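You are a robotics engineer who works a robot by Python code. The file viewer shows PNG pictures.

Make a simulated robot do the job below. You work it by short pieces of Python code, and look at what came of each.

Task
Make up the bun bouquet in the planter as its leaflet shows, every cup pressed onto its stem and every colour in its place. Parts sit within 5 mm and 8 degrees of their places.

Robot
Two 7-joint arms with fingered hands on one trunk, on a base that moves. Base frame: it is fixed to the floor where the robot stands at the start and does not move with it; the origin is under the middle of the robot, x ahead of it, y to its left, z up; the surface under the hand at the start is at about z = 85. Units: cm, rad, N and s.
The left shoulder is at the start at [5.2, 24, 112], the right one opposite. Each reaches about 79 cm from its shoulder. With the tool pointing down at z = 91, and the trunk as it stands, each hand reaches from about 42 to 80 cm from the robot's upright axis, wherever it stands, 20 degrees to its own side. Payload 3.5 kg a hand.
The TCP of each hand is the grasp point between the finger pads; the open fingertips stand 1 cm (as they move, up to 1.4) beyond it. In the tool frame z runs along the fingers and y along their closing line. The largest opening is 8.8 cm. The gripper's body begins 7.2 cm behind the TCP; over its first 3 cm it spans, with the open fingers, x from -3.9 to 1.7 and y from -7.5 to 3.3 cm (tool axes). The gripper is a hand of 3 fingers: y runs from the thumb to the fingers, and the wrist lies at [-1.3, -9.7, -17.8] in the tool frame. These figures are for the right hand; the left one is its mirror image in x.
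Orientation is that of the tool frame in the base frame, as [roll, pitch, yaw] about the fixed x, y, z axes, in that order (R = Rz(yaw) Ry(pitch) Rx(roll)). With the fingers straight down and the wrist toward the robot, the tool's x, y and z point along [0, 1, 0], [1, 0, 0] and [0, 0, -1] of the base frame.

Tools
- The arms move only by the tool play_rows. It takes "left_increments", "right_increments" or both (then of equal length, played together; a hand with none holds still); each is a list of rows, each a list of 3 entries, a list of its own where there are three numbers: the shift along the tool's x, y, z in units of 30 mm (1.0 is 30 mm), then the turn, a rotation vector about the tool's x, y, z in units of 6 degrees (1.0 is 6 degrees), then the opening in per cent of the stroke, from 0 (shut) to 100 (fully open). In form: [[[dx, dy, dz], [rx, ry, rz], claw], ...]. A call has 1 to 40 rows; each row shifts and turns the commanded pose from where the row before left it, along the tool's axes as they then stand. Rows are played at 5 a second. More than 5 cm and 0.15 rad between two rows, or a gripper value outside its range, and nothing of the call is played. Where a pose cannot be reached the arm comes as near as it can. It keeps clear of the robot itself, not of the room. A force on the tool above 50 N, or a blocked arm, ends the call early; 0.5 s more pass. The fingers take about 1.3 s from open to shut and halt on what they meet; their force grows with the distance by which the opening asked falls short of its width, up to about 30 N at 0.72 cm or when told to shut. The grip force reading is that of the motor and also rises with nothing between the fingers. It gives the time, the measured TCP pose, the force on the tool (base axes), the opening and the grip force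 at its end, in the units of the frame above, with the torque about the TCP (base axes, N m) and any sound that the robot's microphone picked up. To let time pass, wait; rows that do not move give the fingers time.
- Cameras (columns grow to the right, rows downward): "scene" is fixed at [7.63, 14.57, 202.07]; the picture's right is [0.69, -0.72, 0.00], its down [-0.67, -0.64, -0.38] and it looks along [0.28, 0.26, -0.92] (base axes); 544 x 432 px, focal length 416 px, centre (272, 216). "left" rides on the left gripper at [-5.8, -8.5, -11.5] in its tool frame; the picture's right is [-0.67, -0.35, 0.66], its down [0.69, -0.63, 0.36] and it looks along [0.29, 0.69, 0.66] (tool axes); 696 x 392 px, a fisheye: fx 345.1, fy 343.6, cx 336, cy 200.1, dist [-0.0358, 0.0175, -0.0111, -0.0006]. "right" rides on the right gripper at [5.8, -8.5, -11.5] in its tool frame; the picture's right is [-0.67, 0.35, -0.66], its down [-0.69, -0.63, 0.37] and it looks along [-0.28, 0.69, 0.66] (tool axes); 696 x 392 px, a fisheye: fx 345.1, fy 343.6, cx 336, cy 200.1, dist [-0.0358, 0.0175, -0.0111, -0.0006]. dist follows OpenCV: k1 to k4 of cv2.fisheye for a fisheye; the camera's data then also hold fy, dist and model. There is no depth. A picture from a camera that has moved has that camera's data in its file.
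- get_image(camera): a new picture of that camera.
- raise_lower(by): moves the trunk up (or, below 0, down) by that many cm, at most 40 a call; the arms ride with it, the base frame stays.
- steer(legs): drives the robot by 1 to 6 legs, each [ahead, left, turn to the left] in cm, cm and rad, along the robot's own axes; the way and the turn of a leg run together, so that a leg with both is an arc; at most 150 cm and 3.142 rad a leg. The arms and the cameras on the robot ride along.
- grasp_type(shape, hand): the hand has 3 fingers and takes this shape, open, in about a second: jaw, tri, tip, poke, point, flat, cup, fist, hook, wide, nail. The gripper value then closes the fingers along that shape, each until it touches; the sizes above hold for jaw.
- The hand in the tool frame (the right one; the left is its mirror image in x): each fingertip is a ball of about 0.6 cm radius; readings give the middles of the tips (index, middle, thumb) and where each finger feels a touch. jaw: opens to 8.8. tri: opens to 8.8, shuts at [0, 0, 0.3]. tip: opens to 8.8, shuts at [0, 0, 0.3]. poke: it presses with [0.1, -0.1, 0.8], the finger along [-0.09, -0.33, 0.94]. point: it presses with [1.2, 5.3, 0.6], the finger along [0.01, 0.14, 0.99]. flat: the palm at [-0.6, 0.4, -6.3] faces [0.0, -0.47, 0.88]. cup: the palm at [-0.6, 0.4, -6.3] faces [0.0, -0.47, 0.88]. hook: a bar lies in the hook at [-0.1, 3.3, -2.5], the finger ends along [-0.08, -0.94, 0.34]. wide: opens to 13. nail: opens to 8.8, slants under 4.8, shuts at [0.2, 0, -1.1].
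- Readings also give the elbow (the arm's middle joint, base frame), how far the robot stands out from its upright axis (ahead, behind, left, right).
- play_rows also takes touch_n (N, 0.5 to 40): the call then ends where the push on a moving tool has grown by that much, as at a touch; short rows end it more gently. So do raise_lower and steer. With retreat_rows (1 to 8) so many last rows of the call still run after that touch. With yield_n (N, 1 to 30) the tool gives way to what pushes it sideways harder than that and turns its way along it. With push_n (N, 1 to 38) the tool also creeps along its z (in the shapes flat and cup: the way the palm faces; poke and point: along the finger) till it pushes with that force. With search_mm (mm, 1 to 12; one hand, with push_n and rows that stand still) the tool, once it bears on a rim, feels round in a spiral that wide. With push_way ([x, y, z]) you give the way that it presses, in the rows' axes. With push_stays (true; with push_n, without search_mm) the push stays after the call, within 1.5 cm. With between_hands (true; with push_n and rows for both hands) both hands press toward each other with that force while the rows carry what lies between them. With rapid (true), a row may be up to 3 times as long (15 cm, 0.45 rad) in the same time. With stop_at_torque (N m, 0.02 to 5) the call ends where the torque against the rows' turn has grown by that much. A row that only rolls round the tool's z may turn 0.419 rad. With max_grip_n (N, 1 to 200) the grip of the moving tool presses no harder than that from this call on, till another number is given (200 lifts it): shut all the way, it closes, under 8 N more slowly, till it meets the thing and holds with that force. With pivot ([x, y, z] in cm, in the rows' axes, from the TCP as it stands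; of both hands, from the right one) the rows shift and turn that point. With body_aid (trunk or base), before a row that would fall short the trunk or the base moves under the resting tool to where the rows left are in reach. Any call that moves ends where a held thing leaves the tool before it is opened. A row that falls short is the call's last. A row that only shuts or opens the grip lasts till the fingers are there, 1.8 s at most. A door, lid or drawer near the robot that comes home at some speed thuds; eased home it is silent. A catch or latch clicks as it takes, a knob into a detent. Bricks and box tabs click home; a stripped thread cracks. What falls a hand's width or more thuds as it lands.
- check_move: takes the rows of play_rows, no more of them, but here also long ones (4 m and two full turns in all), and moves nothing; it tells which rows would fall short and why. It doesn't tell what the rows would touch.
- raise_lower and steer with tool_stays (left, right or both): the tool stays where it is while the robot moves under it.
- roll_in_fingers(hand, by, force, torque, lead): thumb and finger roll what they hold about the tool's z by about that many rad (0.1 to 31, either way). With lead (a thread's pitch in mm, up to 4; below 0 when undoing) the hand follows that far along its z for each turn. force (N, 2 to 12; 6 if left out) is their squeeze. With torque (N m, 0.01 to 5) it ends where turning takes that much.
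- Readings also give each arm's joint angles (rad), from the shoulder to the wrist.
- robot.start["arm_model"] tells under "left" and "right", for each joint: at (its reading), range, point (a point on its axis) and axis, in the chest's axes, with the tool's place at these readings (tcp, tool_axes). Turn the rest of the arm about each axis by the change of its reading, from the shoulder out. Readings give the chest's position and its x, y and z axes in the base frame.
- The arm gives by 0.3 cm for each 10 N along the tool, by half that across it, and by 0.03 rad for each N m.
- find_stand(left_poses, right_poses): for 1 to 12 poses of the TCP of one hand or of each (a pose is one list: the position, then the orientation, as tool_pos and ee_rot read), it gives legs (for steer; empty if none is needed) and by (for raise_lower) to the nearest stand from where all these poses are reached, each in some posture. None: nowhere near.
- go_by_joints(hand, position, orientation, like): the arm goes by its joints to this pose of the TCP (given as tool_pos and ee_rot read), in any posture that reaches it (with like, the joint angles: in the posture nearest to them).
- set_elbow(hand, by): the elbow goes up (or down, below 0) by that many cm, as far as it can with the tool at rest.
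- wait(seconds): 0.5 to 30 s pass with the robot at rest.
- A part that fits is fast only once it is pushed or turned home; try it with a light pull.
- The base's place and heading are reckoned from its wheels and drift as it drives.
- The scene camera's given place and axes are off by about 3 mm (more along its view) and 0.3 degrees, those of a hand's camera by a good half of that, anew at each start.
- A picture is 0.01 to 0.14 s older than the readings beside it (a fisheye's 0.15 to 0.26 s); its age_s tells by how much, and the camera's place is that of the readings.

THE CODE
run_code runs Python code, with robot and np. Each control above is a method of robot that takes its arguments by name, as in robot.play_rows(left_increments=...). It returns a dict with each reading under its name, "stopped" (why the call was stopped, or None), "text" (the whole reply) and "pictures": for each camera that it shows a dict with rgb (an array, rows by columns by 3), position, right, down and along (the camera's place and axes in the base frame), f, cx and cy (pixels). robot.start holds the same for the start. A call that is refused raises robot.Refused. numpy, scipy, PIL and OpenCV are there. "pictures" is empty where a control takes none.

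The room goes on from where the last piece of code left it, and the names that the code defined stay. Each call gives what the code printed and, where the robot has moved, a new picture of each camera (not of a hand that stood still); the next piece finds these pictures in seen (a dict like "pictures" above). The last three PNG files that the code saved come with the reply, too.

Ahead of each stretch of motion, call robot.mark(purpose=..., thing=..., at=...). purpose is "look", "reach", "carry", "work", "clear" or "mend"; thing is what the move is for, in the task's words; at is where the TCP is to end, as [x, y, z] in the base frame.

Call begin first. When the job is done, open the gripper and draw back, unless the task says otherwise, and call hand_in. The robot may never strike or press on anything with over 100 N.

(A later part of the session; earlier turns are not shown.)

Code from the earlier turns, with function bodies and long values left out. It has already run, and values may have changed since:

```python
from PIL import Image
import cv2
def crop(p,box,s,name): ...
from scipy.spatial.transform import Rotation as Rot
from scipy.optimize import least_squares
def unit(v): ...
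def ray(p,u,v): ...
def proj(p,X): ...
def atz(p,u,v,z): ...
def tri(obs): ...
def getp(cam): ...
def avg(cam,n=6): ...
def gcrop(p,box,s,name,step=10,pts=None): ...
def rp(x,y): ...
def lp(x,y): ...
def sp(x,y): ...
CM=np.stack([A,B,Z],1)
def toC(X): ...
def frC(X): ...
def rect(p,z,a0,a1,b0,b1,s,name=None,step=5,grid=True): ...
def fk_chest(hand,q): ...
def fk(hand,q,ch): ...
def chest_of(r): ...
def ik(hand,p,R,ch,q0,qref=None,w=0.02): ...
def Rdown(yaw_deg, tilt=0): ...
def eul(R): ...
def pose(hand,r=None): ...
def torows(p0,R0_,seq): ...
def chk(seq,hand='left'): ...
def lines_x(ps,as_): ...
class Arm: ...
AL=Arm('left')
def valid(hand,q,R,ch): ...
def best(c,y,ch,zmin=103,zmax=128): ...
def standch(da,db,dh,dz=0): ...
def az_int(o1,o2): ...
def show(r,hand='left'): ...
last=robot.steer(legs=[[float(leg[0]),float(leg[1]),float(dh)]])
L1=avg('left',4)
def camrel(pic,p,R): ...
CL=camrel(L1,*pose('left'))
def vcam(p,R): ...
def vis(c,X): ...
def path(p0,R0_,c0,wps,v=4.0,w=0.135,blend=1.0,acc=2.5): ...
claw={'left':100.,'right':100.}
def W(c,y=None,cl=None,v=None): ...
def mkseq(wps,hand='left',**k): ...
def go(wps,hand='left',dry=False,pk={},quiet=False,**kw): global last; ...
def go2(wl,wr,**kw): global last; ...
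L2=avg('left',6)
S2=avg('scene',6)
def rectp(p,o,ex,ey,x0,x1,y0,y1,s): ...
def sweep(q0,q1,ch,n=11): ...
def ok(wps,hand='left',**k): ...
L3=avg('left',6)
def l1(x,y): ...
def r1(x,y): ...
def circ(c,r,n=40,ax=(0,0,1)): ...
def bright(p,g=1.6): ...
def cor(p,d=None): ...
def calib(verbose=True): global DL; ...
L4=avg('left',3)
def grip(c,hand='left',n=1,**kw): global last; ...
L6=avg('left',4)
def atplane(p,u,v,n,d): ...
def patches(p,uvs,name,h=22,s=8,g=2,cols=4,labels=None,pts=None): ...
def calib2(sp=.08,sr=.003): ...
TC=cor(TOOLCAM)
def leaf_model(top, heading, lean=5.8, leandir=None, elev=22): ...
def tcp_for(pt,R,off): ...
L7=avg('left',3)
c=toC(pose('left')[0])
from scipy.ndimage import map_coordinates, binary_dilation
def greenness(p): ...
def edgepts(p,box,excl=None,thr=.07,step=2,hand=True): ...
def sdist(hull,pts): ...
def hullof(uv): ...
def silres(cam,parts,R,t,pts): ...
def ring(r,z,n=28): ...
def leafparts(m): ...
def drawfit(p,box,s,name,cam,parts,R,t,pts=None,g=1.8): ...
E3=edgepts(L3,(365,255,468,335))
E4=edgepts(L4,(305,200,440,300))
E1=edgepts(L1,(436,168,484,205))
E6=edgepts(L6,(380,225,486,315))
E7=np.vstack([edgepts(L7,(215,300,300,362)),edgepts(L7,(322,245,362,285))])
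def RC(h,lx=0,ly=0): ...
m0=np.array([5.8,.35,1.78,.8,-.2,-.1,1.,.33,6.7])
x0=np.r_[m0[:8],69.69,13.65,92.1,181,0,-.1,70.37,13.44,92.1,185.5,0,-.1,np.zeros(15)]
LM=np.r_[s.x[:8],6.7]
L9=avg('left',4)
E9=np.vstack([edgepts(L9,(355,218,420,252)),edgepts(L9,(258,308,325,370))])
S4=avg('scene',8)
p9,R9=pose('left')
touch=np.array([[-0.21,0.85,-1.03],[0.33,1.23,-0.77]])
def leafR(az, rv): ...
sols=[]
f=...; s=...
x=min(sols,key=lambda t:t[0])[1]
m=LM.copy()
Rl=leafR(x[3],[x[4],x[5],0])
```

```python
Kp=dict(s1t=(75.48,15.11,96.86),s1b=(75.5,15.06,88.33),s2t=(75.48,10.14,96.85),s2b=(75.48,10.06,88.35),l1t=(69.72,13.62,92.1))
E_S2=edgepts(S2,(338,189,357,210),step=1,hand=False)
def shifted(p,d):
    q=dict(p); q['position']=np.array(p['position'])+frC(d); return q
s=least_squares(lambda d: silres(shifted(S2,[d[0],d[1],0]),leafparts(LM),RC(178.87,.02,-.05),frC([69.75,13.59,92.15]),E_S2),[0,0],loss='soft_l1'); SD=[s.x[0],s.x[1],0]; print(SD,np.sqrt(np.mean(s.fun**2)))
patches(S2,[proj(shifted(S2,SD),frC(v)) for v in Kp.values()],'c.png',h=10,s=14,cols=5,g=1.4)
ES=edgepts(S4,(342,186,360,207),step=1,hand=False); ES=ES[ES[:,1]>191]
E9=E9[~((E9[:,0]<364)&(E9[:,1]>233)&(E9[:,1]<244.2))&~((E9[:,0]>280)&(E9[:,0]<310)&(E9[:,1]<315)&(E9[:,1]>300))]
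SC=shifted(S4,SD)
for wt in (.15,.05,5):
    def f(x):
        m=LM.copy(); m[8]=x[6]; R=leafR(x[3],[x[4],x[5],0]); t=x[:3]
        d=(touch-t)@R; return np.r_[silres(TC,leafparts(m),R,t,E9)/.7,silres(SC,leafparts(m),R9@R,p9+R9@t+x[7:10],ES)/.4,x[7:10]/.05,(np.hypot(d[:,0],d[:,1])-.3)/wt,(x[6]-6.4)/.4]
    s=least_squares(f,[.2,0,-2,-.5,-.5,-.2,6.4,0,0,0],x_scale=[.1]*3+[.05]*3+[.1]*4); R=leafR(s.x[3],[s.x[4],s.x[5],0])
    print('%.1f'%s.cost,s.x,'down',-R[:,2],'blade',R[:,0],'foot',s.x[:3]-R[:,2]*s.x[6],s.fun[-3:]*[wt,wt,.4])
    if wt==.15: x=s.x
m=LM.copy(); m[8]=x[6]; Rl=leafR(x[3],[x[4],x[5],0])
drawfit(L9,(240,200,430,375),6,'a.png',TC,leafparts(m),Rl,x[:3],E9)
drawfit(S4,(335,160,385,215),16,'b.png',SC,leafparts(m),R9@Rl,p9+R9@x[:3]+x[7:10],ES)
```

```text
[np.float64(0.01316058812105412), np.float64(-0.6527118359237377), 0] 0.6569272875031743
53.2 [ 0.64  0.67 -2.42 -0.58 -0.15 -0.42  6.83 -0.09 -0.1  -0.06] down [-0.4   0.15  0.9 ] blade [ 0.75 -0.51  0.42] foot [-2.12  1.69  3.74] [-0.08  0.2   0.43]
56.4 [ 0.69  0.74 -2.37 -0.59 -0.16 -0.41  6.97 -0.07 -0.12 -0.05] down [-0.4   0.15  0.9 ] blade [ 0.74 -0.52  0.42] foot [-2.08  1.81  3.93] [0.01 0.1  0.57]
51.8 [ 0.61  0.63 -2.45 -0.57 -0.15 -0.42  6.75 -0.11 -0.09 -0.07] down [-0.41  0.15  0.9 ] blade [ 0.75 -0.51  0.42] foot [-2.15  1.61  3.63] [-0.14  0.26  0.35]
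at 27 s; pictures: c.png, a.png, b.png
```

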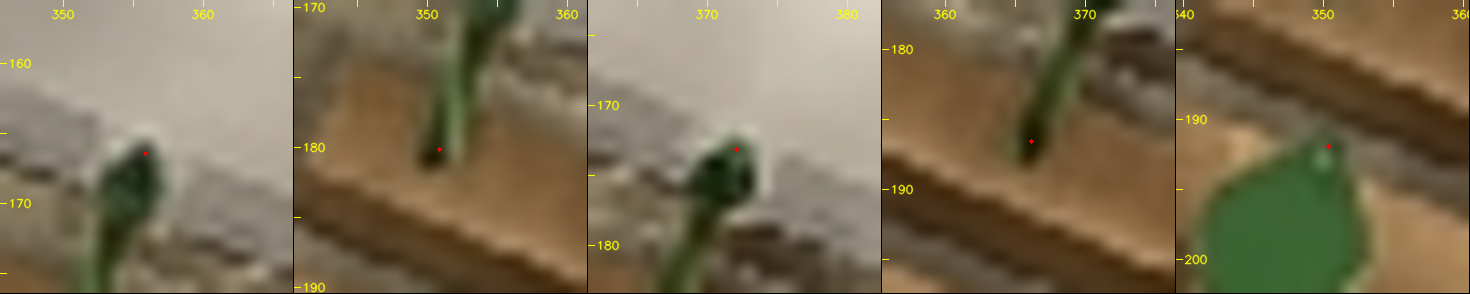

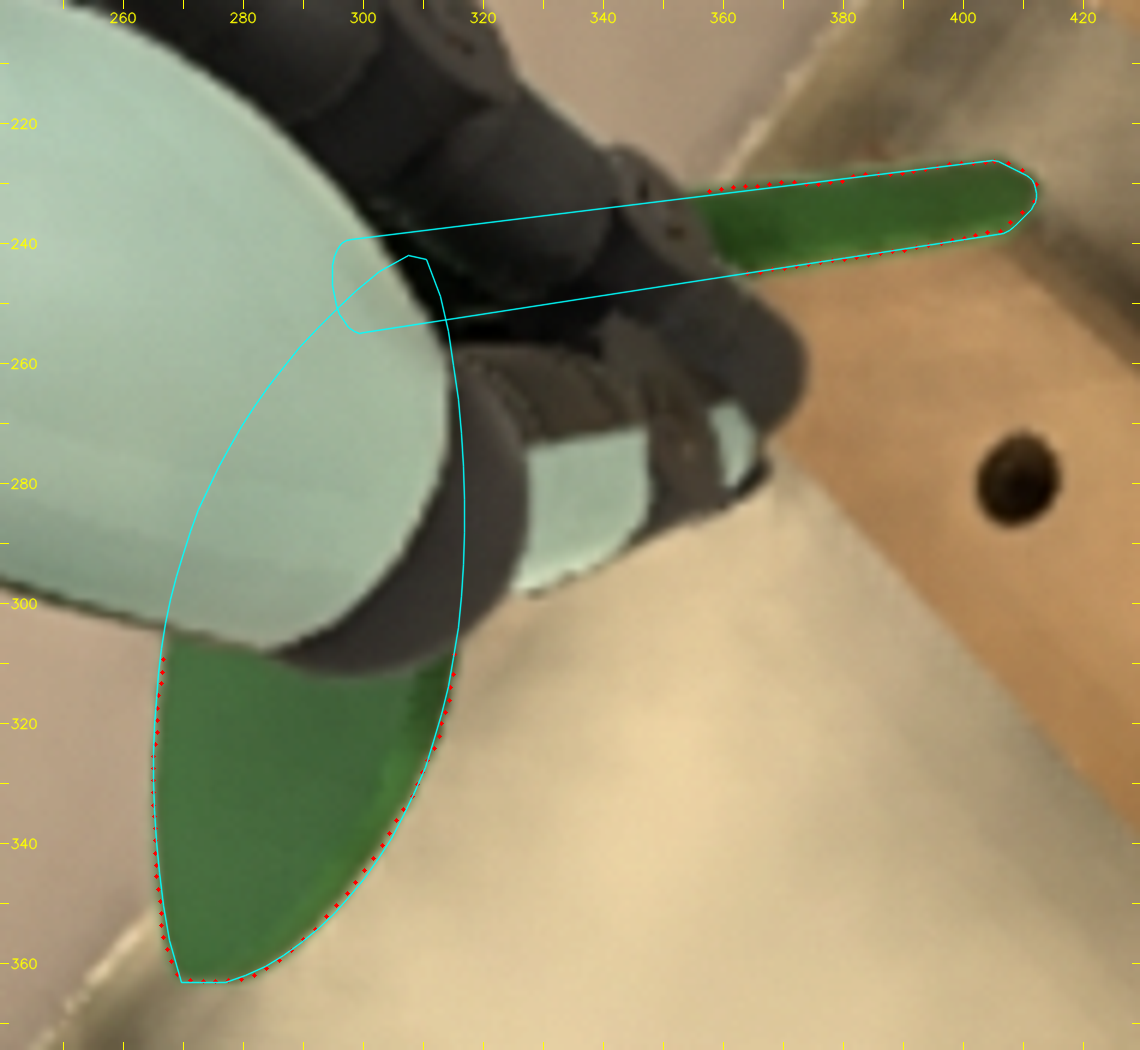

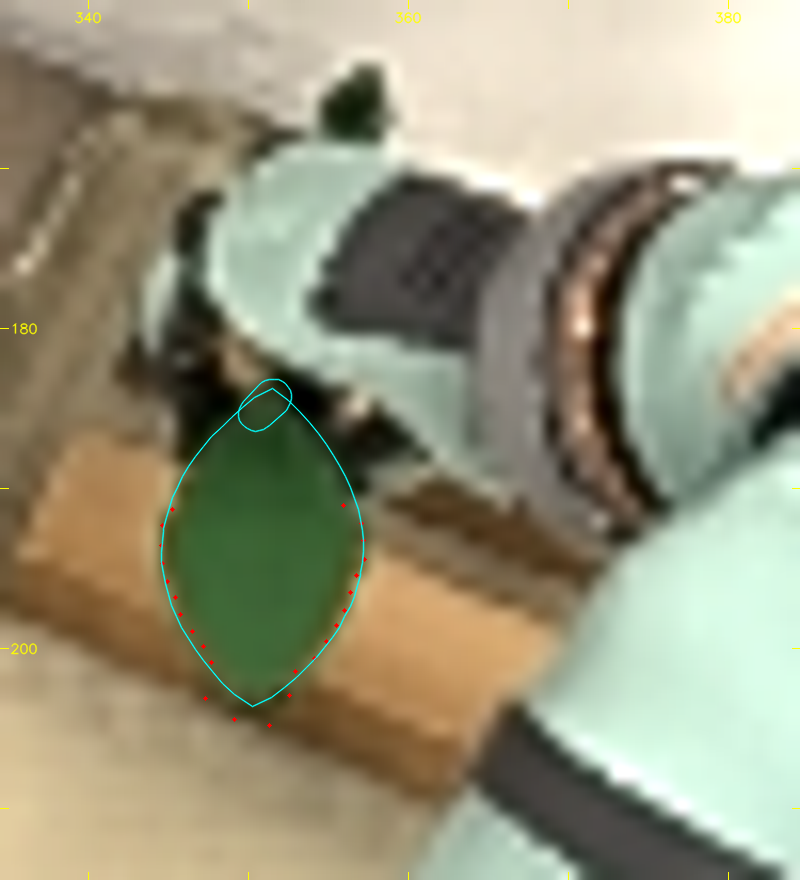

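```python
HELD=dict(R=Rl,t=x[:3].copy(),L=x[6]); foot=HELD['t']-Rl[:,2]*HELD['L']
# planter holes in the arm's frame from the leaflet-look picture and the scene
def hole_centres(p,guess,r=5):
    out=[]; g=p['rgb'].astype(np.float32).sum(2)
    for u,v in guess:
        for _ in range(3):
            u0,v0=int(round(u)),int(round(v)); w=g[max(v0-r,0):v0+r+1,u0-r:u0+r+1]; vv,uu=np.mgrid[max(v0-r,0):max(v0-r,0)+w.shape[0],u0-r:u0+r+1]
            bg=np.median(np.r_[w[0],w[-1],w[:,0],w[:,-1]]); d=np.clip((bg-w)/(.6*(bg-w.min())),0,1); d[d<.25]=0; u,v=(d*uu).sum()/d.sum(),(d*vv).sum()/d.sum()
        out.append((u,v))
    return np.array(out)
HN=['B','BR','FR','FL','BL','lR','lF','lL','C']
S5=S4
hs=hole_centres(S4,[(156,159.5),(166.8,175.7),(151,192.5),(130.5,185.5),(133.7,165.3),(163.4,187),(138.1,193.7),(126.5,175.3),(144.8,170.6)],3)
hl=hole_centres(L2,[(457.3,341),(493.6,358),(420.3,376.5),(497,386),(439,373.5)],6)
for n,uv in zip(['B','BR','BL','lR','C'],hl):
    X,e=tri([(cor(L2),*uv),(SC,*hs[HN.index(n)])]); print(n,toC(X),e,toC(atz(cor(L2),*uv,92.5)))
L2c=cor(L2); import itertools
for z in (92,92.5,93):
    H=np.array([toC(atz(L2c,*uv,z)) for uv in hl[:4]]); print(z,np.linalg.norm(H[0]-H[1]),np.linalg.norm(H[0]-H[2]),np.linalg.norm(H[1]-H[2]))
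def tool_for_leaf(hole,H,dz):
    R=RC(H)@HELD['R'].T; return toC(frC(np.array(hole)+[0,0,dz])-R@foot),R
for nm,hole,H in (('F',(41.9,69.2,92.5),186.8),('L',(45.5,75.7,92.5),114.8)):
    c,R=tool_for_leaf(hole,H,-3); print(nm,c,'z',toC(R[:,2]),'y',toC(R[:,1]),'wrist',c+toC(R@AL.wt),'cam',c+toC(R@CL[0]))
    c2,_=tool_for_leaf(hole,H,4)
    print(chk([((70,14,99),77),((54,34,103),77),(c2,R),(c,R)]).split('\n')[0])
```

```text
B [53.51 69.84 93.51] [0.02 0.02] [54.11 70.63 92.5 ]
BR [50.13 63.83 93.91] [0.03 0.03] [50.81 64.67 92.5 ]
BL [49.03 74.76 93.37] [0.03 0.03] [49.44 75.58 92.5 ]
lR [46.65 62.92 93.7 ] [0.05 0.05] [47.13 63.6  92.5 ]
C [48.21 69.49 96.03] [0.11 0.11] [49.63 72.51 92.5 ]
92 6.912218753083508 6.914157440779291 11.166770783536254
92.5 6.808504154715899 6.8104137533126785 10.999218628685703
93 6.704789556348296 6.706670065846061 10.831666473835156
F [41.1  68.43 93.99] z [-0.43  0.05 -0.9 ] y [ 0.41  0.9  -0.15] wrist [ 43.74  59.44 111.98] cam [ 47.37  57.72 103.37]
every row is in reach
L [44.52 76.22 93.99] z [-0.09  0.42 -0.9 ] y [ 0.98 -0.11 -0.15] wrist [ 36.78  70.94 111.98] cam [ 36.27  66.95 103.37]
every row is in reach
at 27 s; pictures: scene
```

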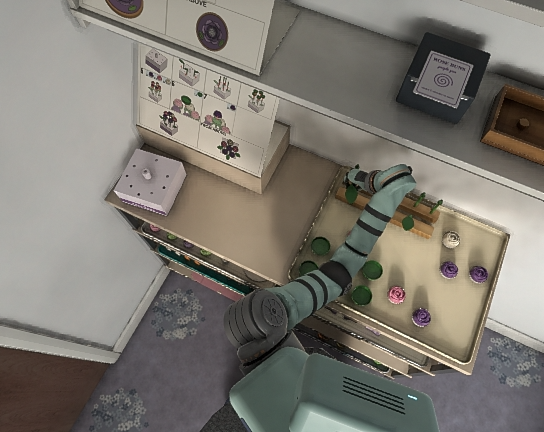

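```python
cF,RF=tool_for_leaf((41.7,68.6,93),186.8,-3)
robot.mark(purpose='carry',thing='first leaf to the front leaf hole of the planter',at=list(map(float,frC(cF))))
c1,_=tool_for_leaf((42.5,61,93),186.8,6.5)
go([((69.5,14,97),None,0,2),((55,33,102),Rot.from_matrix([pose('left')[1],RF]).mean().as_matrix(),0,3),(c1,RF,0,3)],pk=dict(blend=1.5))
L10=avg('left',4)
gcrop(bright(L10,1.6),(230,60,560,380),3.6,'a.png')
```

```text
t 32.6 stopped: None | C [ 41.54  60.14 103.99] yaw 65.5 z [-0.42  0.05 -0.9 ] F [ 0.43 -0.97  0.4 ] T [-0.01 -0.02 -0.01] open 0.0 grip 5.8
   q [ 0.61  0.73  1.53  1.92  0.04 -2.44  0.26] elbow [ 42.51  33.15 100.11] tips [[-0.42, -0.3, 0.17], [0.93, 0.2, 0.38], [0.08, -0.1, 0.11]]
   > left_touch: [[-0.16, 0.71, -0.84], [0.63, 1.08, -0.71], -]
   > left joints allow a turn about the tool's z of: [2.793, -2.269]
at 33 s; pictures: scene, left, a.png
```

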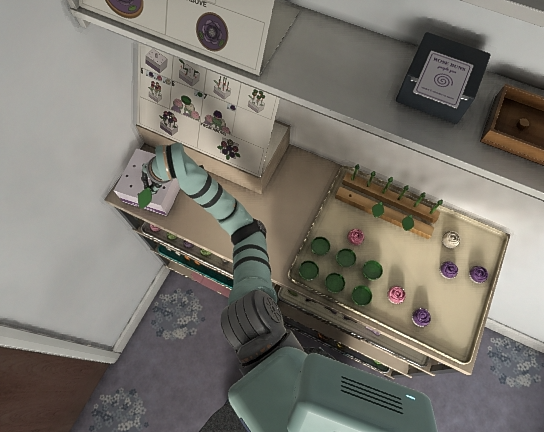

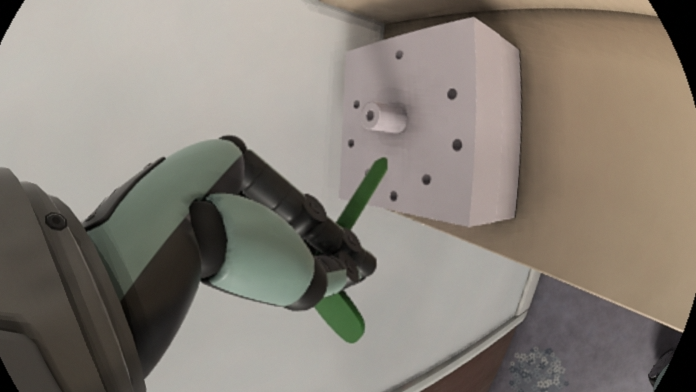

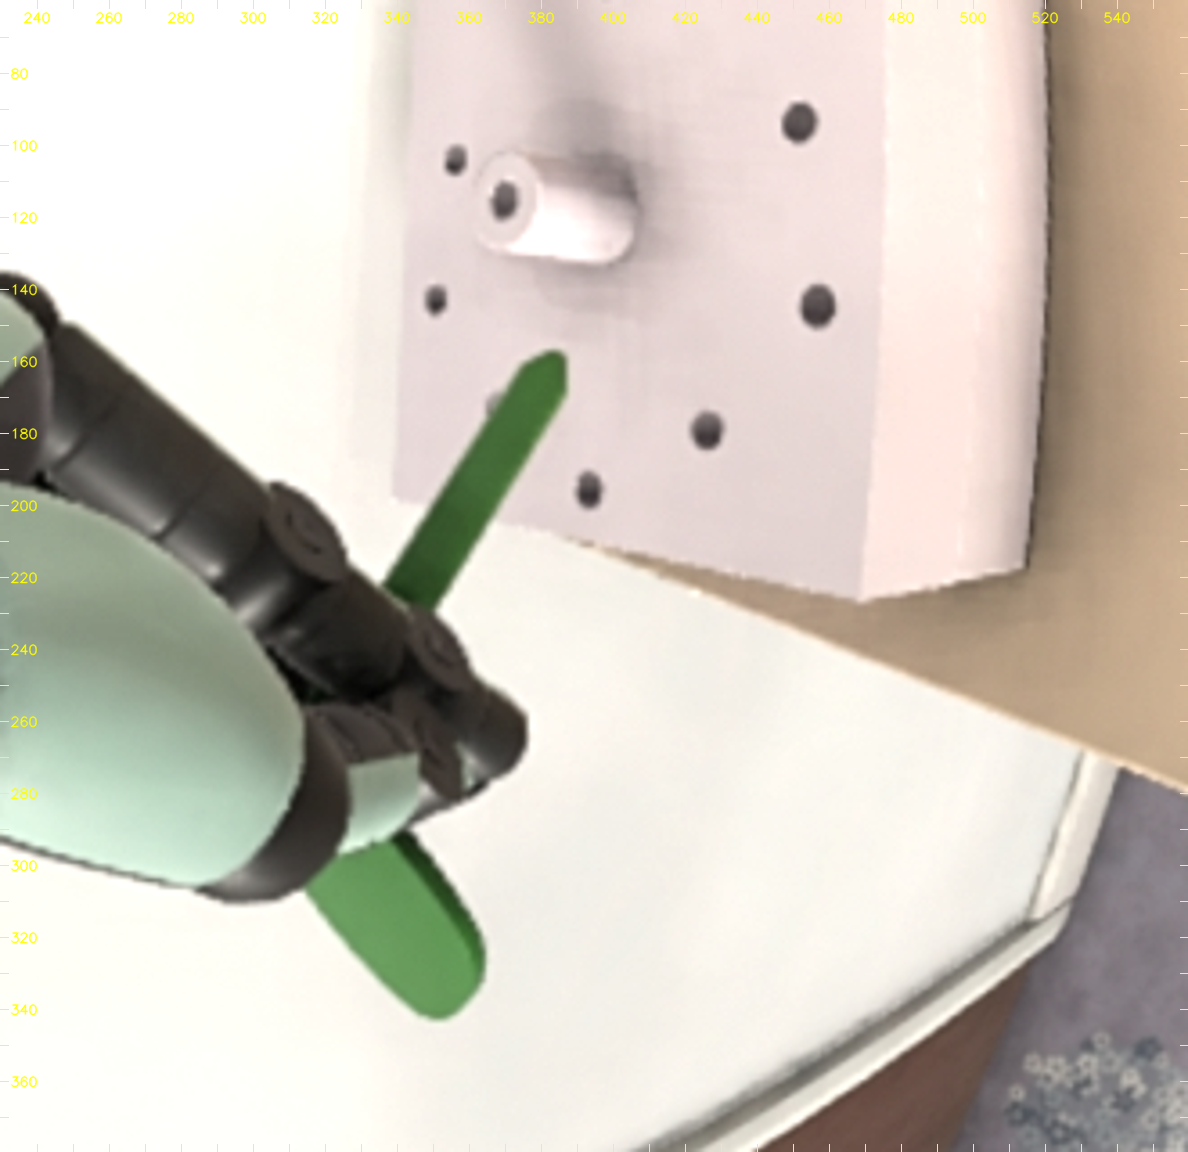

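```python
L10=avg('left',4); S6=avg('scene',8); p10,R10=pose('left')
E10=np.vstack([edgepts(L10,(342,150,395,220)),edgepts(L10,(315,300,372,350))])
ES=edgepts(S6,(132,184,156,210),step=1,hand=False)
touch=np.array([[-0.16,0.71,-0.84],[0.63,1.08,-0.71]])
h10=hole_centres(L10,[(398.5,54.5),(452,93.5),(426,179),(356.2,104),(457,144.3),(393.3,195.6),(350.7,142.8),(369.8,115.2)],8)
for n,uv in zip(['B','BR','FR','BL','lR','lF','lL','C'],h10):
    o=[(cor(L10),*uv)]
    if n in ['B','BR','BL','lR','C']: o.append((cor(L2),*hl[['B','BR','BL','lR','C'].index(n)]))
    a=tri(o) if len(o)>1 else (np.zeros(3),0); b=tri([o[0],(SC,*hs[HN.index(n)])]); print(n,toC(a[0]),a[1],toC(b[0]),b[1])
sols=[]
for rv in ([-.8,-.8,0],[-1.2,-.5,0],[-.3,-1.2,0],[-1.5,-.2,0]):
  for az in (-.3,-1):
    def f(x):
        m=LM.copy(); m[8]=x[6]; R=leafR(x[3],[x[4],x[5],0]); t=x[:3]
        d=(touch-t)@R; return np.r_[silres(TC,leafparts(m),R,t,E10)/.7,(np.hypot(d[:,0],d[:,1])-.3)/.15,(x[6]-6.75)/.2]
    s=least_squares(f,[.8,0,-1.5,az,rv[0],rv[1],6.7],loss='soft_l1',x_scale=[.1]*3+[.05]*3+[.1]); R=leafR(s.x[3],[s.x[4],s.x[5],0])
    sols.append((s.cost,s.x)); print('%.1f'%s.cost,s.x,'down',-R[:,2],'blade',R[:,0],'foot',s.x[:3]-R[:,2]*s.x[6],s.fun[-3:],'world down',toC(R10@-R[:,2]),toC(R10@R[:,0]))
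x=min(sols,key=lambda t:t[0])[1]; m=LM.copy(); m[8]=x[6]; Rl=leafR(x[3],[x[4],x[5],0])
drawfit(L10,(260,140,420,360),5,'a.png',TC,leafparts(m),Rl,x[:3],E10,g=1.3)
drawfit(S6,(120,160,175,215),16,'b.png',SC,leafparts(m),R10@Rl,p10+R10@x[:3],ES,g=1.3)
```

```text
B [53.94 70.39 92.88] [0.06 0.06] [53.75 70.05 93.22] [0.13 0.13]
BR [50.78 64.65 92.61] [0.04 0.04] [50.7  64.6  92.57] [0.13 0.13]
FR [0. 0. 0.] 0 [43.98 65.96 92.44] [0.12 0.12]
BL [49.34 75.33 92.85] [0.06 0.06] [49.23 75.02 93.07] [0.14 0.14]
lR [47.09 63.57 92.64] [0.04 0.04] [47.06 63.62 92.47] [0.1 0.1]
lF [0. 0. 0.] 0 [41.9  68.96 92.67] [0.12 0.12]
lL [0. 0. 0.] 0 [45.49 75.21 92.96] [0.15 0.15]
C [48.24 69.77 95.79] [0.05 0.05] [48.25 69.36 96.2 ] [0.01 0.01]
27.6 [ 1.02 -0.45 -1.86 -0.48 -0.75 -1.04  6.53] down [-0.78  0.56  0.29] blade [ 0.31 -0.05  0.95] foot [-4.06  3.21  0.01] [ 1.78  6.42 -1.12] world down [ 0.74  0.18 -0.65] [-0.67  0.13 -0.73]
27.6 [ 1.02 -0.45 -1.86 -0.48 -0.75 -1.04  6.53] down [-0.78  0.56  0.29] blade [ 0.31 -0.05  0.95] foot [-4.06  3.21  0.01] [ 1.78  6.42 -1.12] world down [ 0.74  0.18 -0.65] [-0.67  0.13 -0.73]
27.6 [ 1.02 -0.45 -1.86 -0.48 -0.75 -1.04  6.53] down [-0.78  0.56  0.29] blade [ 0.31 -0.05  0.95] foot [-4.06  3.21  0.01] [ 1.78  6.42 -1.12] world down [ 0.74  0.18 -0.65] [-0.67  0.13 -0.73]
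27.6 [ 1.02 -0.45 -1.86 -0.48 -0.75 -1.04  6.53] down [-0.78  0.56  0.29] blade [ 0.31 -0.05  0.95] foot [-4.06  3.21  0.01] [ 1.78  6.42 -1.12] world down [ 0.74  0.18 -0.65] [-0.67  0.13 -0.73]
27.6 [ 1.02 -0.45 -1.86 -0.48 -0.75 -1.04  6.53] down [-0.78  0.56  0.29] blade [ 0.31 -0.05  0.95] foot [-4.06  3.21  0.01] [ 1.78  6.42 -1.12] world down [ 0.74  0.18 -0.65] [-0.67  0.13 -0.73]
102.1 [ 3.51  1.1   0.21 -0.47 -0.15 -1.77  8.  ] down [-0.98  0.08 -0.2 ] blade [-0.22 -0.36  0.91] foot [-4.3   1.76 -1.39] [3.05 0.77 6.27] world down [ 0.91 -0.36 -0.22] [-0.36 -0.38 -0.85]
27.6 [ 1.02 -0.45 -1.86 -0.48 -0.75 -1.04  6.53] down [-0.78  0.56  0.29] blade [ 0.31 -0.05  0.95] foot [-4.06  3.21  0.01] [ 1.78  6.42 -1.12] world down [ 0.74  0.18 -0.65] [-0.67  0.13 -0.73]
27.6 [ 1.02 -0.45 -1.86 -0.48 -0.75 -1.04  6.53] down [-0.78  0.56  0.29] blade [ 0.31 -0.05  0.95] foot [-4.06  3.21  0.01] [ 1.78  6.42 -1.12] world down [ 0.74  0.18 -0.65] [-0.67  0.13 -0.73]
at 33 s; pictures: a.png, b.png
```

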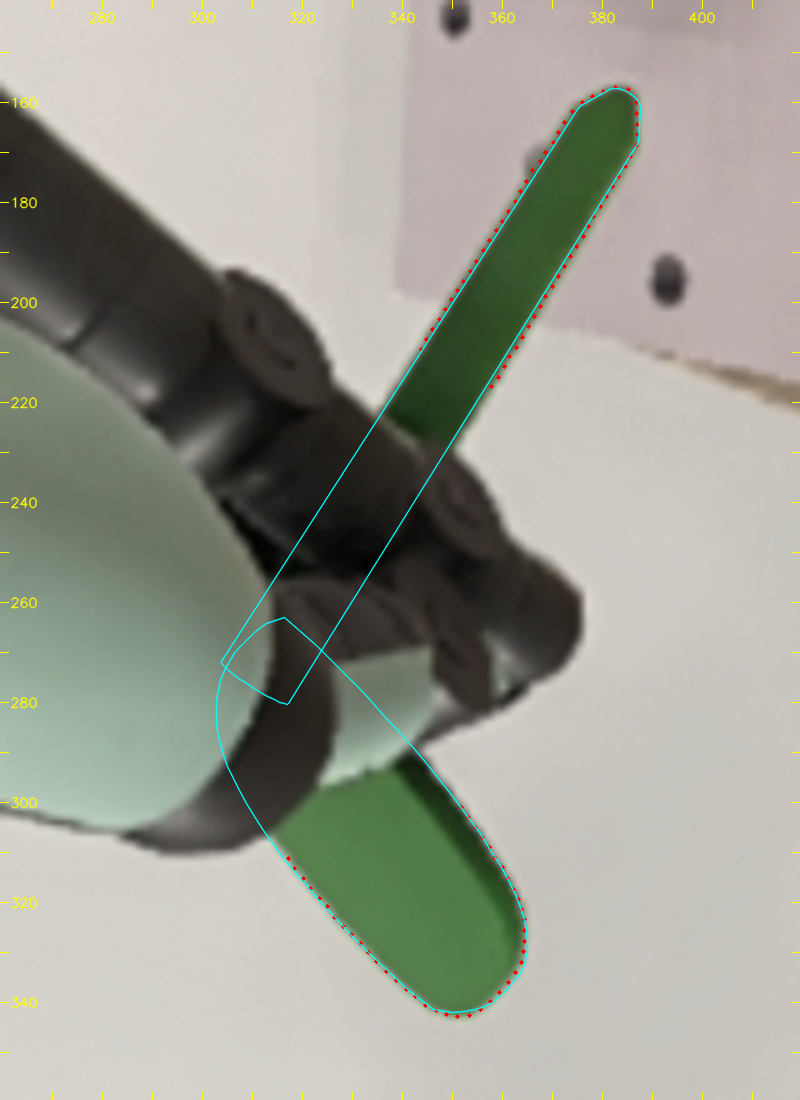

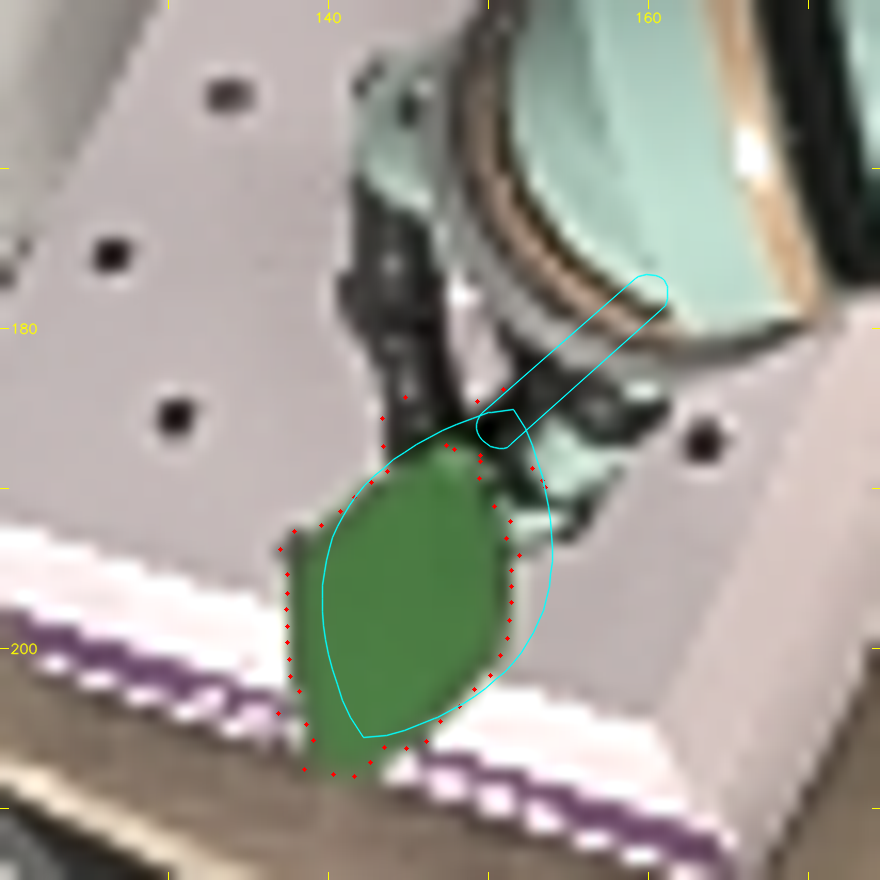

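```python
from scipy.spatial import ConvexHull
LM[7]=.345; LM[8]=6.7
parts=leafparts(LM); allp=np.vstack(parts); hull=ConvexHull(allp)
for com in ([1.45,0,-1.25],[1.0,0,-1.9],[1.8,0,-.8]):
    d=-(hull.equations[:,:3]@com+hull.equations[:,3]); m_=hull.equations[:,1]<-.3; i=np.where(m_)[0][np.argmin(d[m_])]; print(com,-hull.equations[i,:3],d[i],'stalk heights',[-(hull.equations[i,:3]@[0,0,z]+hull.equations[i,3]) for z in (0,-2.8,-6.5)])
Rn=pose('left')[1]
Rm=Rot.from_matrix([Rn,Rdown(65)]).mean([.6,.4]).as_matrix()
for R_ in (Rn,Rm,Rdown(65)):
    go([((47,54,103),Rn,0,3),((55,33,98),R_,0,3),((57,30,93),R_,0,2),((57,30,87.5),R_,0,1)],dry=True)
```

```text
[1.45, 0, -1.25] [0.54 0.84 0.02] 1.2136591098207932 stalk heights [np.float64(0.44431012642435574), np.float64(0.3997772021532274), np.float64(0.3409301236520934)]
[1.0, 0, -1.9] [ 0.6  0.8 -0. ] 0.9482574685936118 stalk heights [np.float64(0.3448880241378906), np.float64(0.3448880241378906), np.float64(0.3448880241378906)]
[1.8, 0, -0.8] [0.44 0.89 0.05] 1.4026848364990658 stalk heights [np.float64(0.640917396011208), np.float64(0.5102579486548943), np.float64(0.337600821791194)]
21 rows: every row is in reach
21 rows: every row is in reach
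21 rows: every row is in reach
at 33 s; pictures: scene
```

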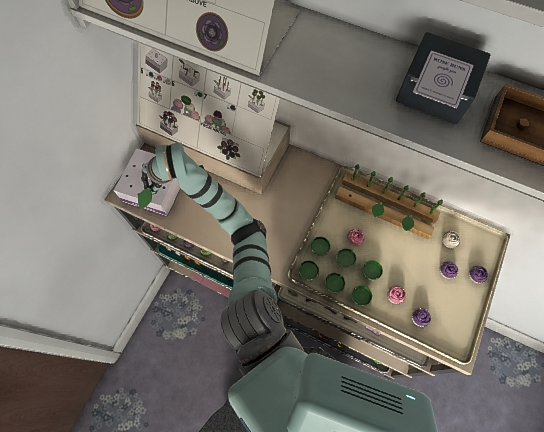

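```python
robot.mark(purpose='mend',thing='first leaf, set down on the counter for a new grip',at=list(map(float,frC((56,30,88)))))
go([((47,55,103.5),Rn,0,2.5),((53,36,97),Rm,0,3),((56,30,91.5),Rm,0,2)],pk=dict(blend=1.5))
L11=avg('left',4)
gcrop(bright(L11,1.6),(230,100,500,392),4,'a.png')
```

```text
t 37.2 stopped: None | C [56.06 30.19 91.45] yaw 65.0 z [-0.27  0.03 -0.96] F [-0.07  0.76 -0.6 ] T [-0.02  0.04 -0.04] open 0.0 grip 8.8
   q [ 0.66 -0.06  0.88  2.08 -0.13 -2.45  1.17] elbow [35.34 11.53 92.3 ] tips [[-0.39, -0.38, 0.17], [1.08, -0.01, 0.39], [0.34, 0.02, 0.09]]
   > left_touch: [[-0.03, 0.39, -1.17], [0.81, 0.88, -0.92], -]
   > left joints allow a turn about the tool's z of: [4.363, -1.745]
at 37 s; pictures: scene, left, a.png
```

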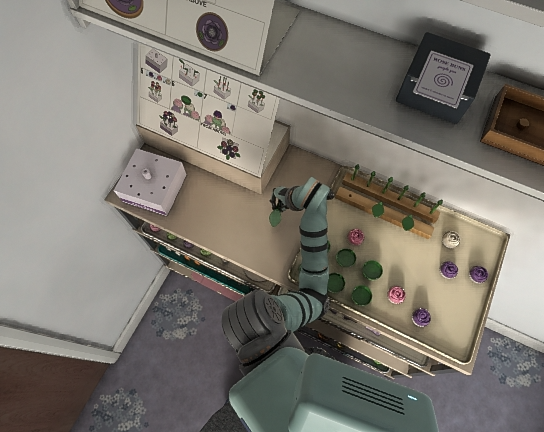

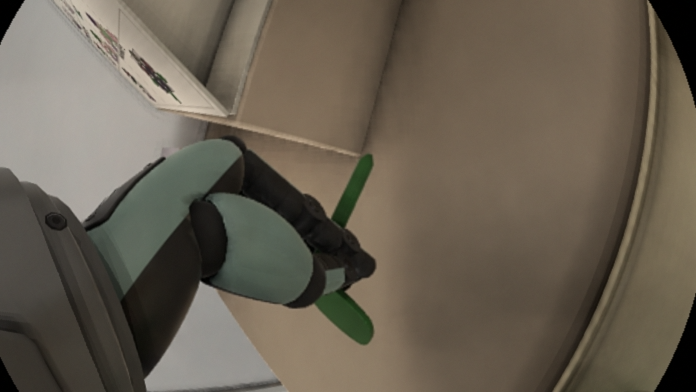

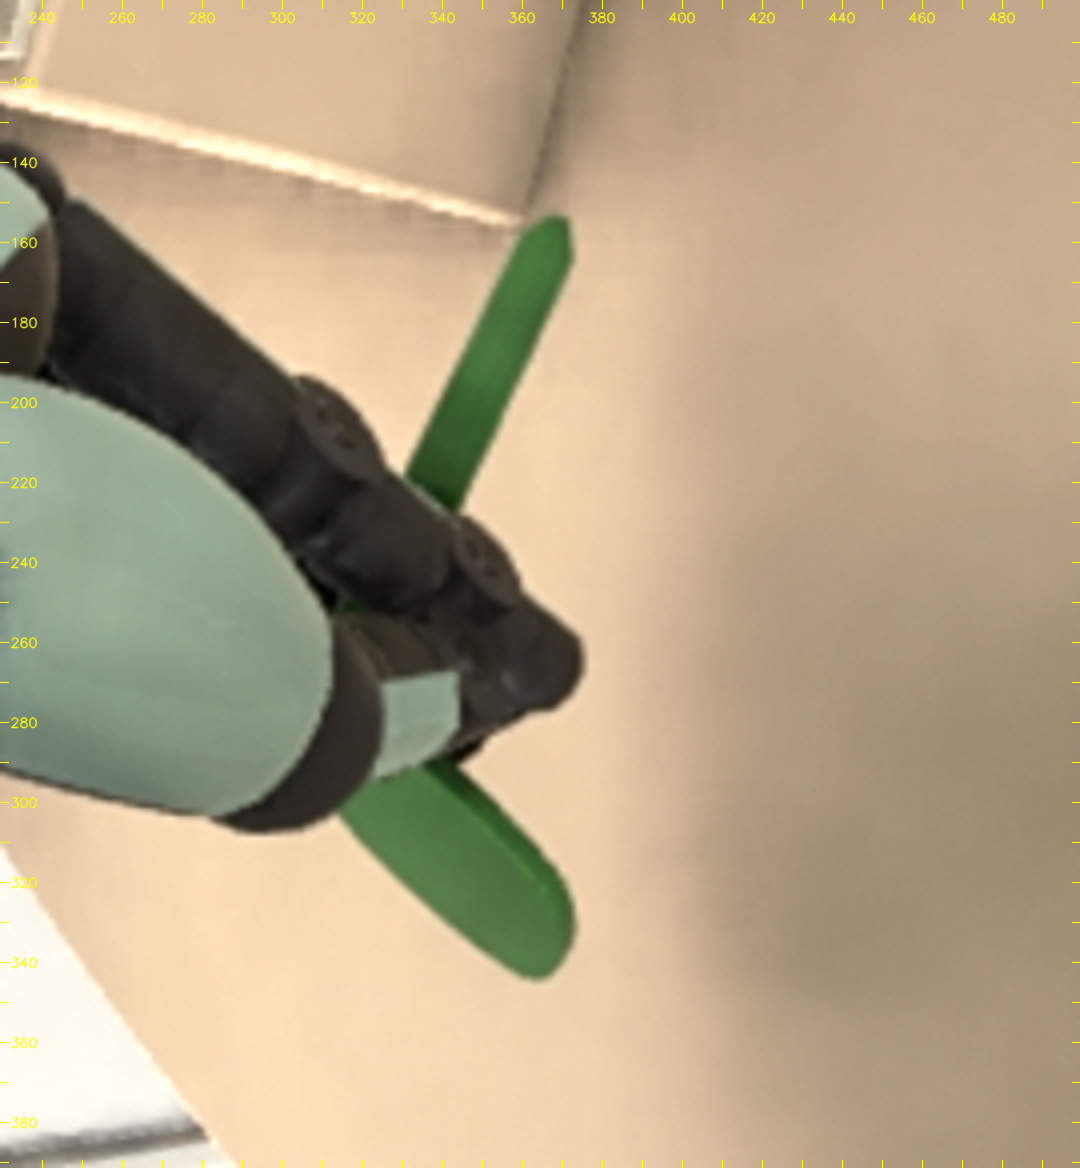

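```python
def swivel(c,R,ch=None,n=24,zmin=-1):
    ch=chest_of(last) if ch is None else ch
    s=AL.sols(frC(c),R,ch,n)
    if s is None: print('out of reach',c); return
    for q,e,m in zip(*s):
        if m>-.1 and valid('left',q,R,ch):
            q2,err=ik('left',frC(c),R,ch,q,w=.5); rg=AL.rg
            if err<.3: print('  ',q2,toC(fk('left',q2,ch)[2][3]),'%.2f'%np.minimum(q2-rg[:,0],rg[:,1]-q2).min())
def Rside(yaw,side,tilt=0): # side>0: fingers point toward -x of the tool (wrist leans to +x)
    return Rdown(yaw,tilt)@Rot.from_euler('y',-np.radians(side)).as_matrix()
print(toC(Rside(0,35)[:,2]),toC(Rside(0,35)[:,0]))
print('put');swivel((56,30,88),Rm)
print('pick');swivel((57,31,86),Rside(50,35))
```

```text
[ 0.   -0.57 -0.82] [ 0.    0.82 -0.57]
put
   [ 0.32  1.47 -0.5   2.01  1.88 -2.33  2.95] [ 39.46  44.14 113.51] 0.05
   [ 0.38  1.51 -0.59  2.01  1.86 -2.26  2.94] [ 39.91  43.96 114.76] 0.07
   [ 0.86  1.65 -1.21  2.04  1.8  -1.95  2.86] [ 41.83  42.36 120.36] 0.14
   [ 1.57  1.63 -2.05  2.03  1.75 -1.69  2.81] [ 43.62  39.63 125.04] 0.19
   [ 1.93  1.52 -2.52  2.02  1.73 -1.47  2.77] [ 45.04  36.57 128.34] 0.05
   [ 1.93  0.1   2.52  2.01 -1.72 -0.46  0.23] [ 45.13   0.28 122.96] 0.05
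   [ 1.91  0.07  2.49  2.02 -1.66 -0.5   0.21] [ 44.84  -0.2  122.14] 0.08
   [ 1.73 -0.11  2.25  2.03 -1.38 -0.81  0.23] [ 42.51  -2.55 115.75] 0.29
   [ 1.53 -0.23  2.    2.03 -1.17 -1.1   0.33] [ 40.24  -2.84 109.69] 0.17
   [ 1.29 -0.3   1.72  2.04 -0.98 -1.38  0.46] [ 38.06  -1.43 103.92] 0.10
   [ 1.04 -0.3   1.42  2.04 -0.77 -1.67  0.64] [36.08  1.49 98.73] 0.10
   [ 0.8  -0.23  1.14  2.03 -0.52 -1.97  0.86] [34.44  5.74 94.43] 0.17
   [ 0.61 -0.12  0.9   2.03 -0.19 -2.29  1.15] [33.23 10.96 91.33] 0.28
   [ 0.46  0.03  0.7   2.02  0.25 -2.65  1.57] [32.52 16.66 89.65] 0.21
pick
   [-0.5   0.75  0.29  2.26  0.52 -1.29  2.19] [17.43 45.4  99.47] 0.26
   [-0.57  0.98  0.2   2.25  0.48 -1.25  2.45] [ 20.12  48.58 104.63] 0.26
   [-0.61  1.21  0.1   2.25  0.43 -1.21  2.72] [ 23.63  50.24 110.02] 0.27
   [-0.63  1.41  0.01  2.25  0.39 -1.2   2.95] [ 27.02  50.37 114.43] 0.05
   [-0.53  1.71 -0.25  2.25  0.32 -1.19 -2.95] [ 32.84  48.2  120.7 ] 0.05
   [ 1.04  1.86 -1.99  2.29  0.18 -1.21 -2.68] [ 37.31  45.03 124.32] 0.22
   [ 1.52  0.14  2.52  2.27  0.43 -1.67 -0.5 ] [ 47.16   4.74 110.89] 0.05
   [ 1.51  0.13  2.51  2.27  0.43 -1.67 -0.48] [ 46.98   4.59 110.6 ] 0.06
   [ 1.36 -0.06  2.34  2.28  0.49 -1.69 -0.22] [ 43.11   2.59 105.22] 0.23
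   [ 1.16 -0.21  2.12  2.29  0.54 -1.69  0.04] [38.49  2.3  99.95] 0.20
   [ 0.91 -0.31  1.85  2.3   0.57 -1.67  0.29] [33.54  3.78 95.24] 0.10
   [ 0.64 -0.34  1.56  2.3   0.59 -1.64  0.53] [28.69  6.86 91.44] 0.06
   [ 0.37 -0.3   1.27  2.3   0.6  -1.61  0.76] [24.25 11.28 88.74] 0.10
   [ 0.13 -0.2   1.01  2.29  0.61 -1.56  1.  ] [20.47 16.76 87.29] 0.20
   [-0.06 -0.05  0.8   2.28  0.61 -1.51  1.23] [17.59 22.92 87.22] 0.23
   [-0.21  0.13  0.63  2.27  0.6  -1.45  1.47] [15.8  29.29 88.54] 0.24
   [-0.33  0.32  0.5   2.27  0.58 -1.4   1.7 ] [15.18 35.43 91.15] 0.25
   [-0.43  0.53  0.39  2.26  0.55 -1.34  1.95] [15.74 40.91 94.87] 0.25
at 37 s; pictures: none, as the robot has not moved
```

```python
go([((56,30.2,88.6),Rm,0,.7)],touch_n=2)
c=toC(pose('left')[0]); yv=toC(Rm[:,1]); yv[2]=0
go([(c-yv*.6,None,12,.2),(c-yv*1.2,None,28,.2)])
L12=avg('left',3)
gcrop(bright(L12,1.6),(230,100,500,392),4,'a.png')
```

```text
t 39.1 stopped: None | C [55.87 30.31 88.51] yaw 64.9 z [-0.26  0.02 -0.96] F [ 0.31  0.64 -0.4 ] T [-0.02  0.01  0.  ] open 0.0 grip 5.2
   q [ 0.53 -0.03  0.8   2.05  0.04 -2.5   1.33] elbow [33.15 14.   90.33] tips [[-0.54, -0.43, 0.16], [0.96, -0.02, 0.23], [0.1, 0.02, 0.15]]
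   > left_touch: [[-0.18, 0.17, -1.08], [0.59, 0.9, -0.9], -]
   > left joints allow a turn about the tool's z of: [4.363, -1.745]
t 41.2 stopped: None | C [55.35 29.15 88.55] yaw 64.9 z [-0.26  0.02 -0.96] F [-0.28 -0.54 -0.2 ] T [-0.01 -0.02  0.  ] open 2.92 grip 0.0
   q [ 0.5  -0.03  0.73  2.07  0.13 -2.6   1.46] elbow [32.53 14.45 90.07] tips [[-0.54, 2.22, 0.32], [0.96, 2.21, 0.3], [0.03, -1.97, 0.33]]
   > left_touch: [[-0.23, 3.13, -0.95], [0.46, 3.37, -0.85], -]
   > left joints allow a turn about the tool's z of: [1.222, -1.745]
at 42 s; pictures: scene, left, a.png
```

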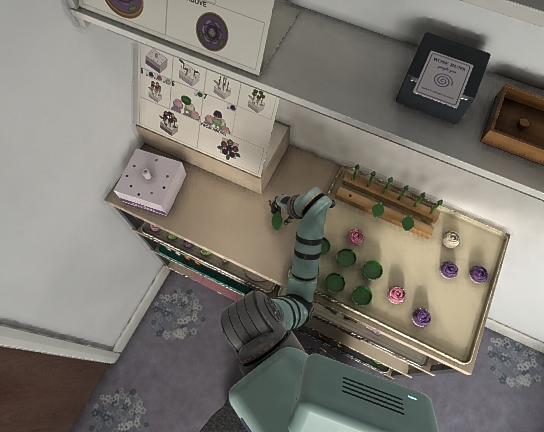

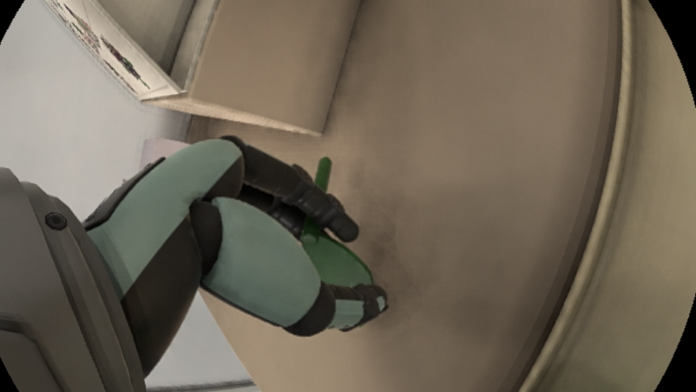

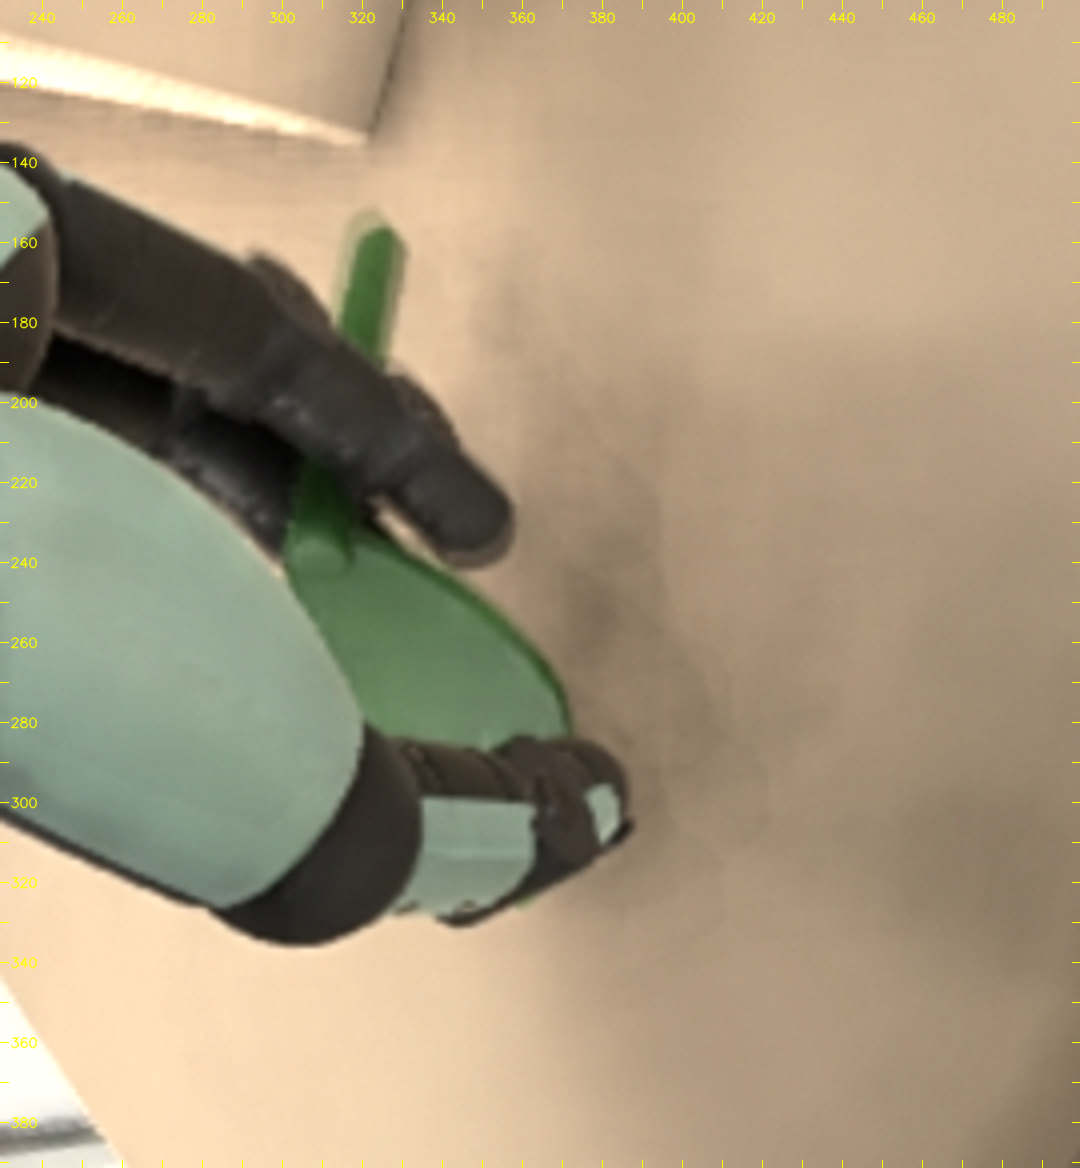

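```python
last=robot.grasp_type(shape='tip',hand='left'); claw['left']=100; show(last)
L13=avg('left',1)
gcrop(bright(L13,1.6),(180,60,500,392),3.5,'a.png')
```

```text
t 42.6 stopped: None | C [55.35 29.15 88.55] yaw 64.9 z [-0.26  0.02 -0.96] F [-0.76 -0.07 -0.3 ] T [-0.    0.06 -0.02] open 8.17 grip 0.1
   q [ 0.5  -0.03  0.73  2.07  0.13 -2.6   1.46] elbow [32.53 14.45 90.07] tips [[-0.06, 4.74, 0.25], [0.71, -0.29, -3.67], [0.04, -4.95, 0.23]]
at 43 s; pictures: scene, left, a.png
```

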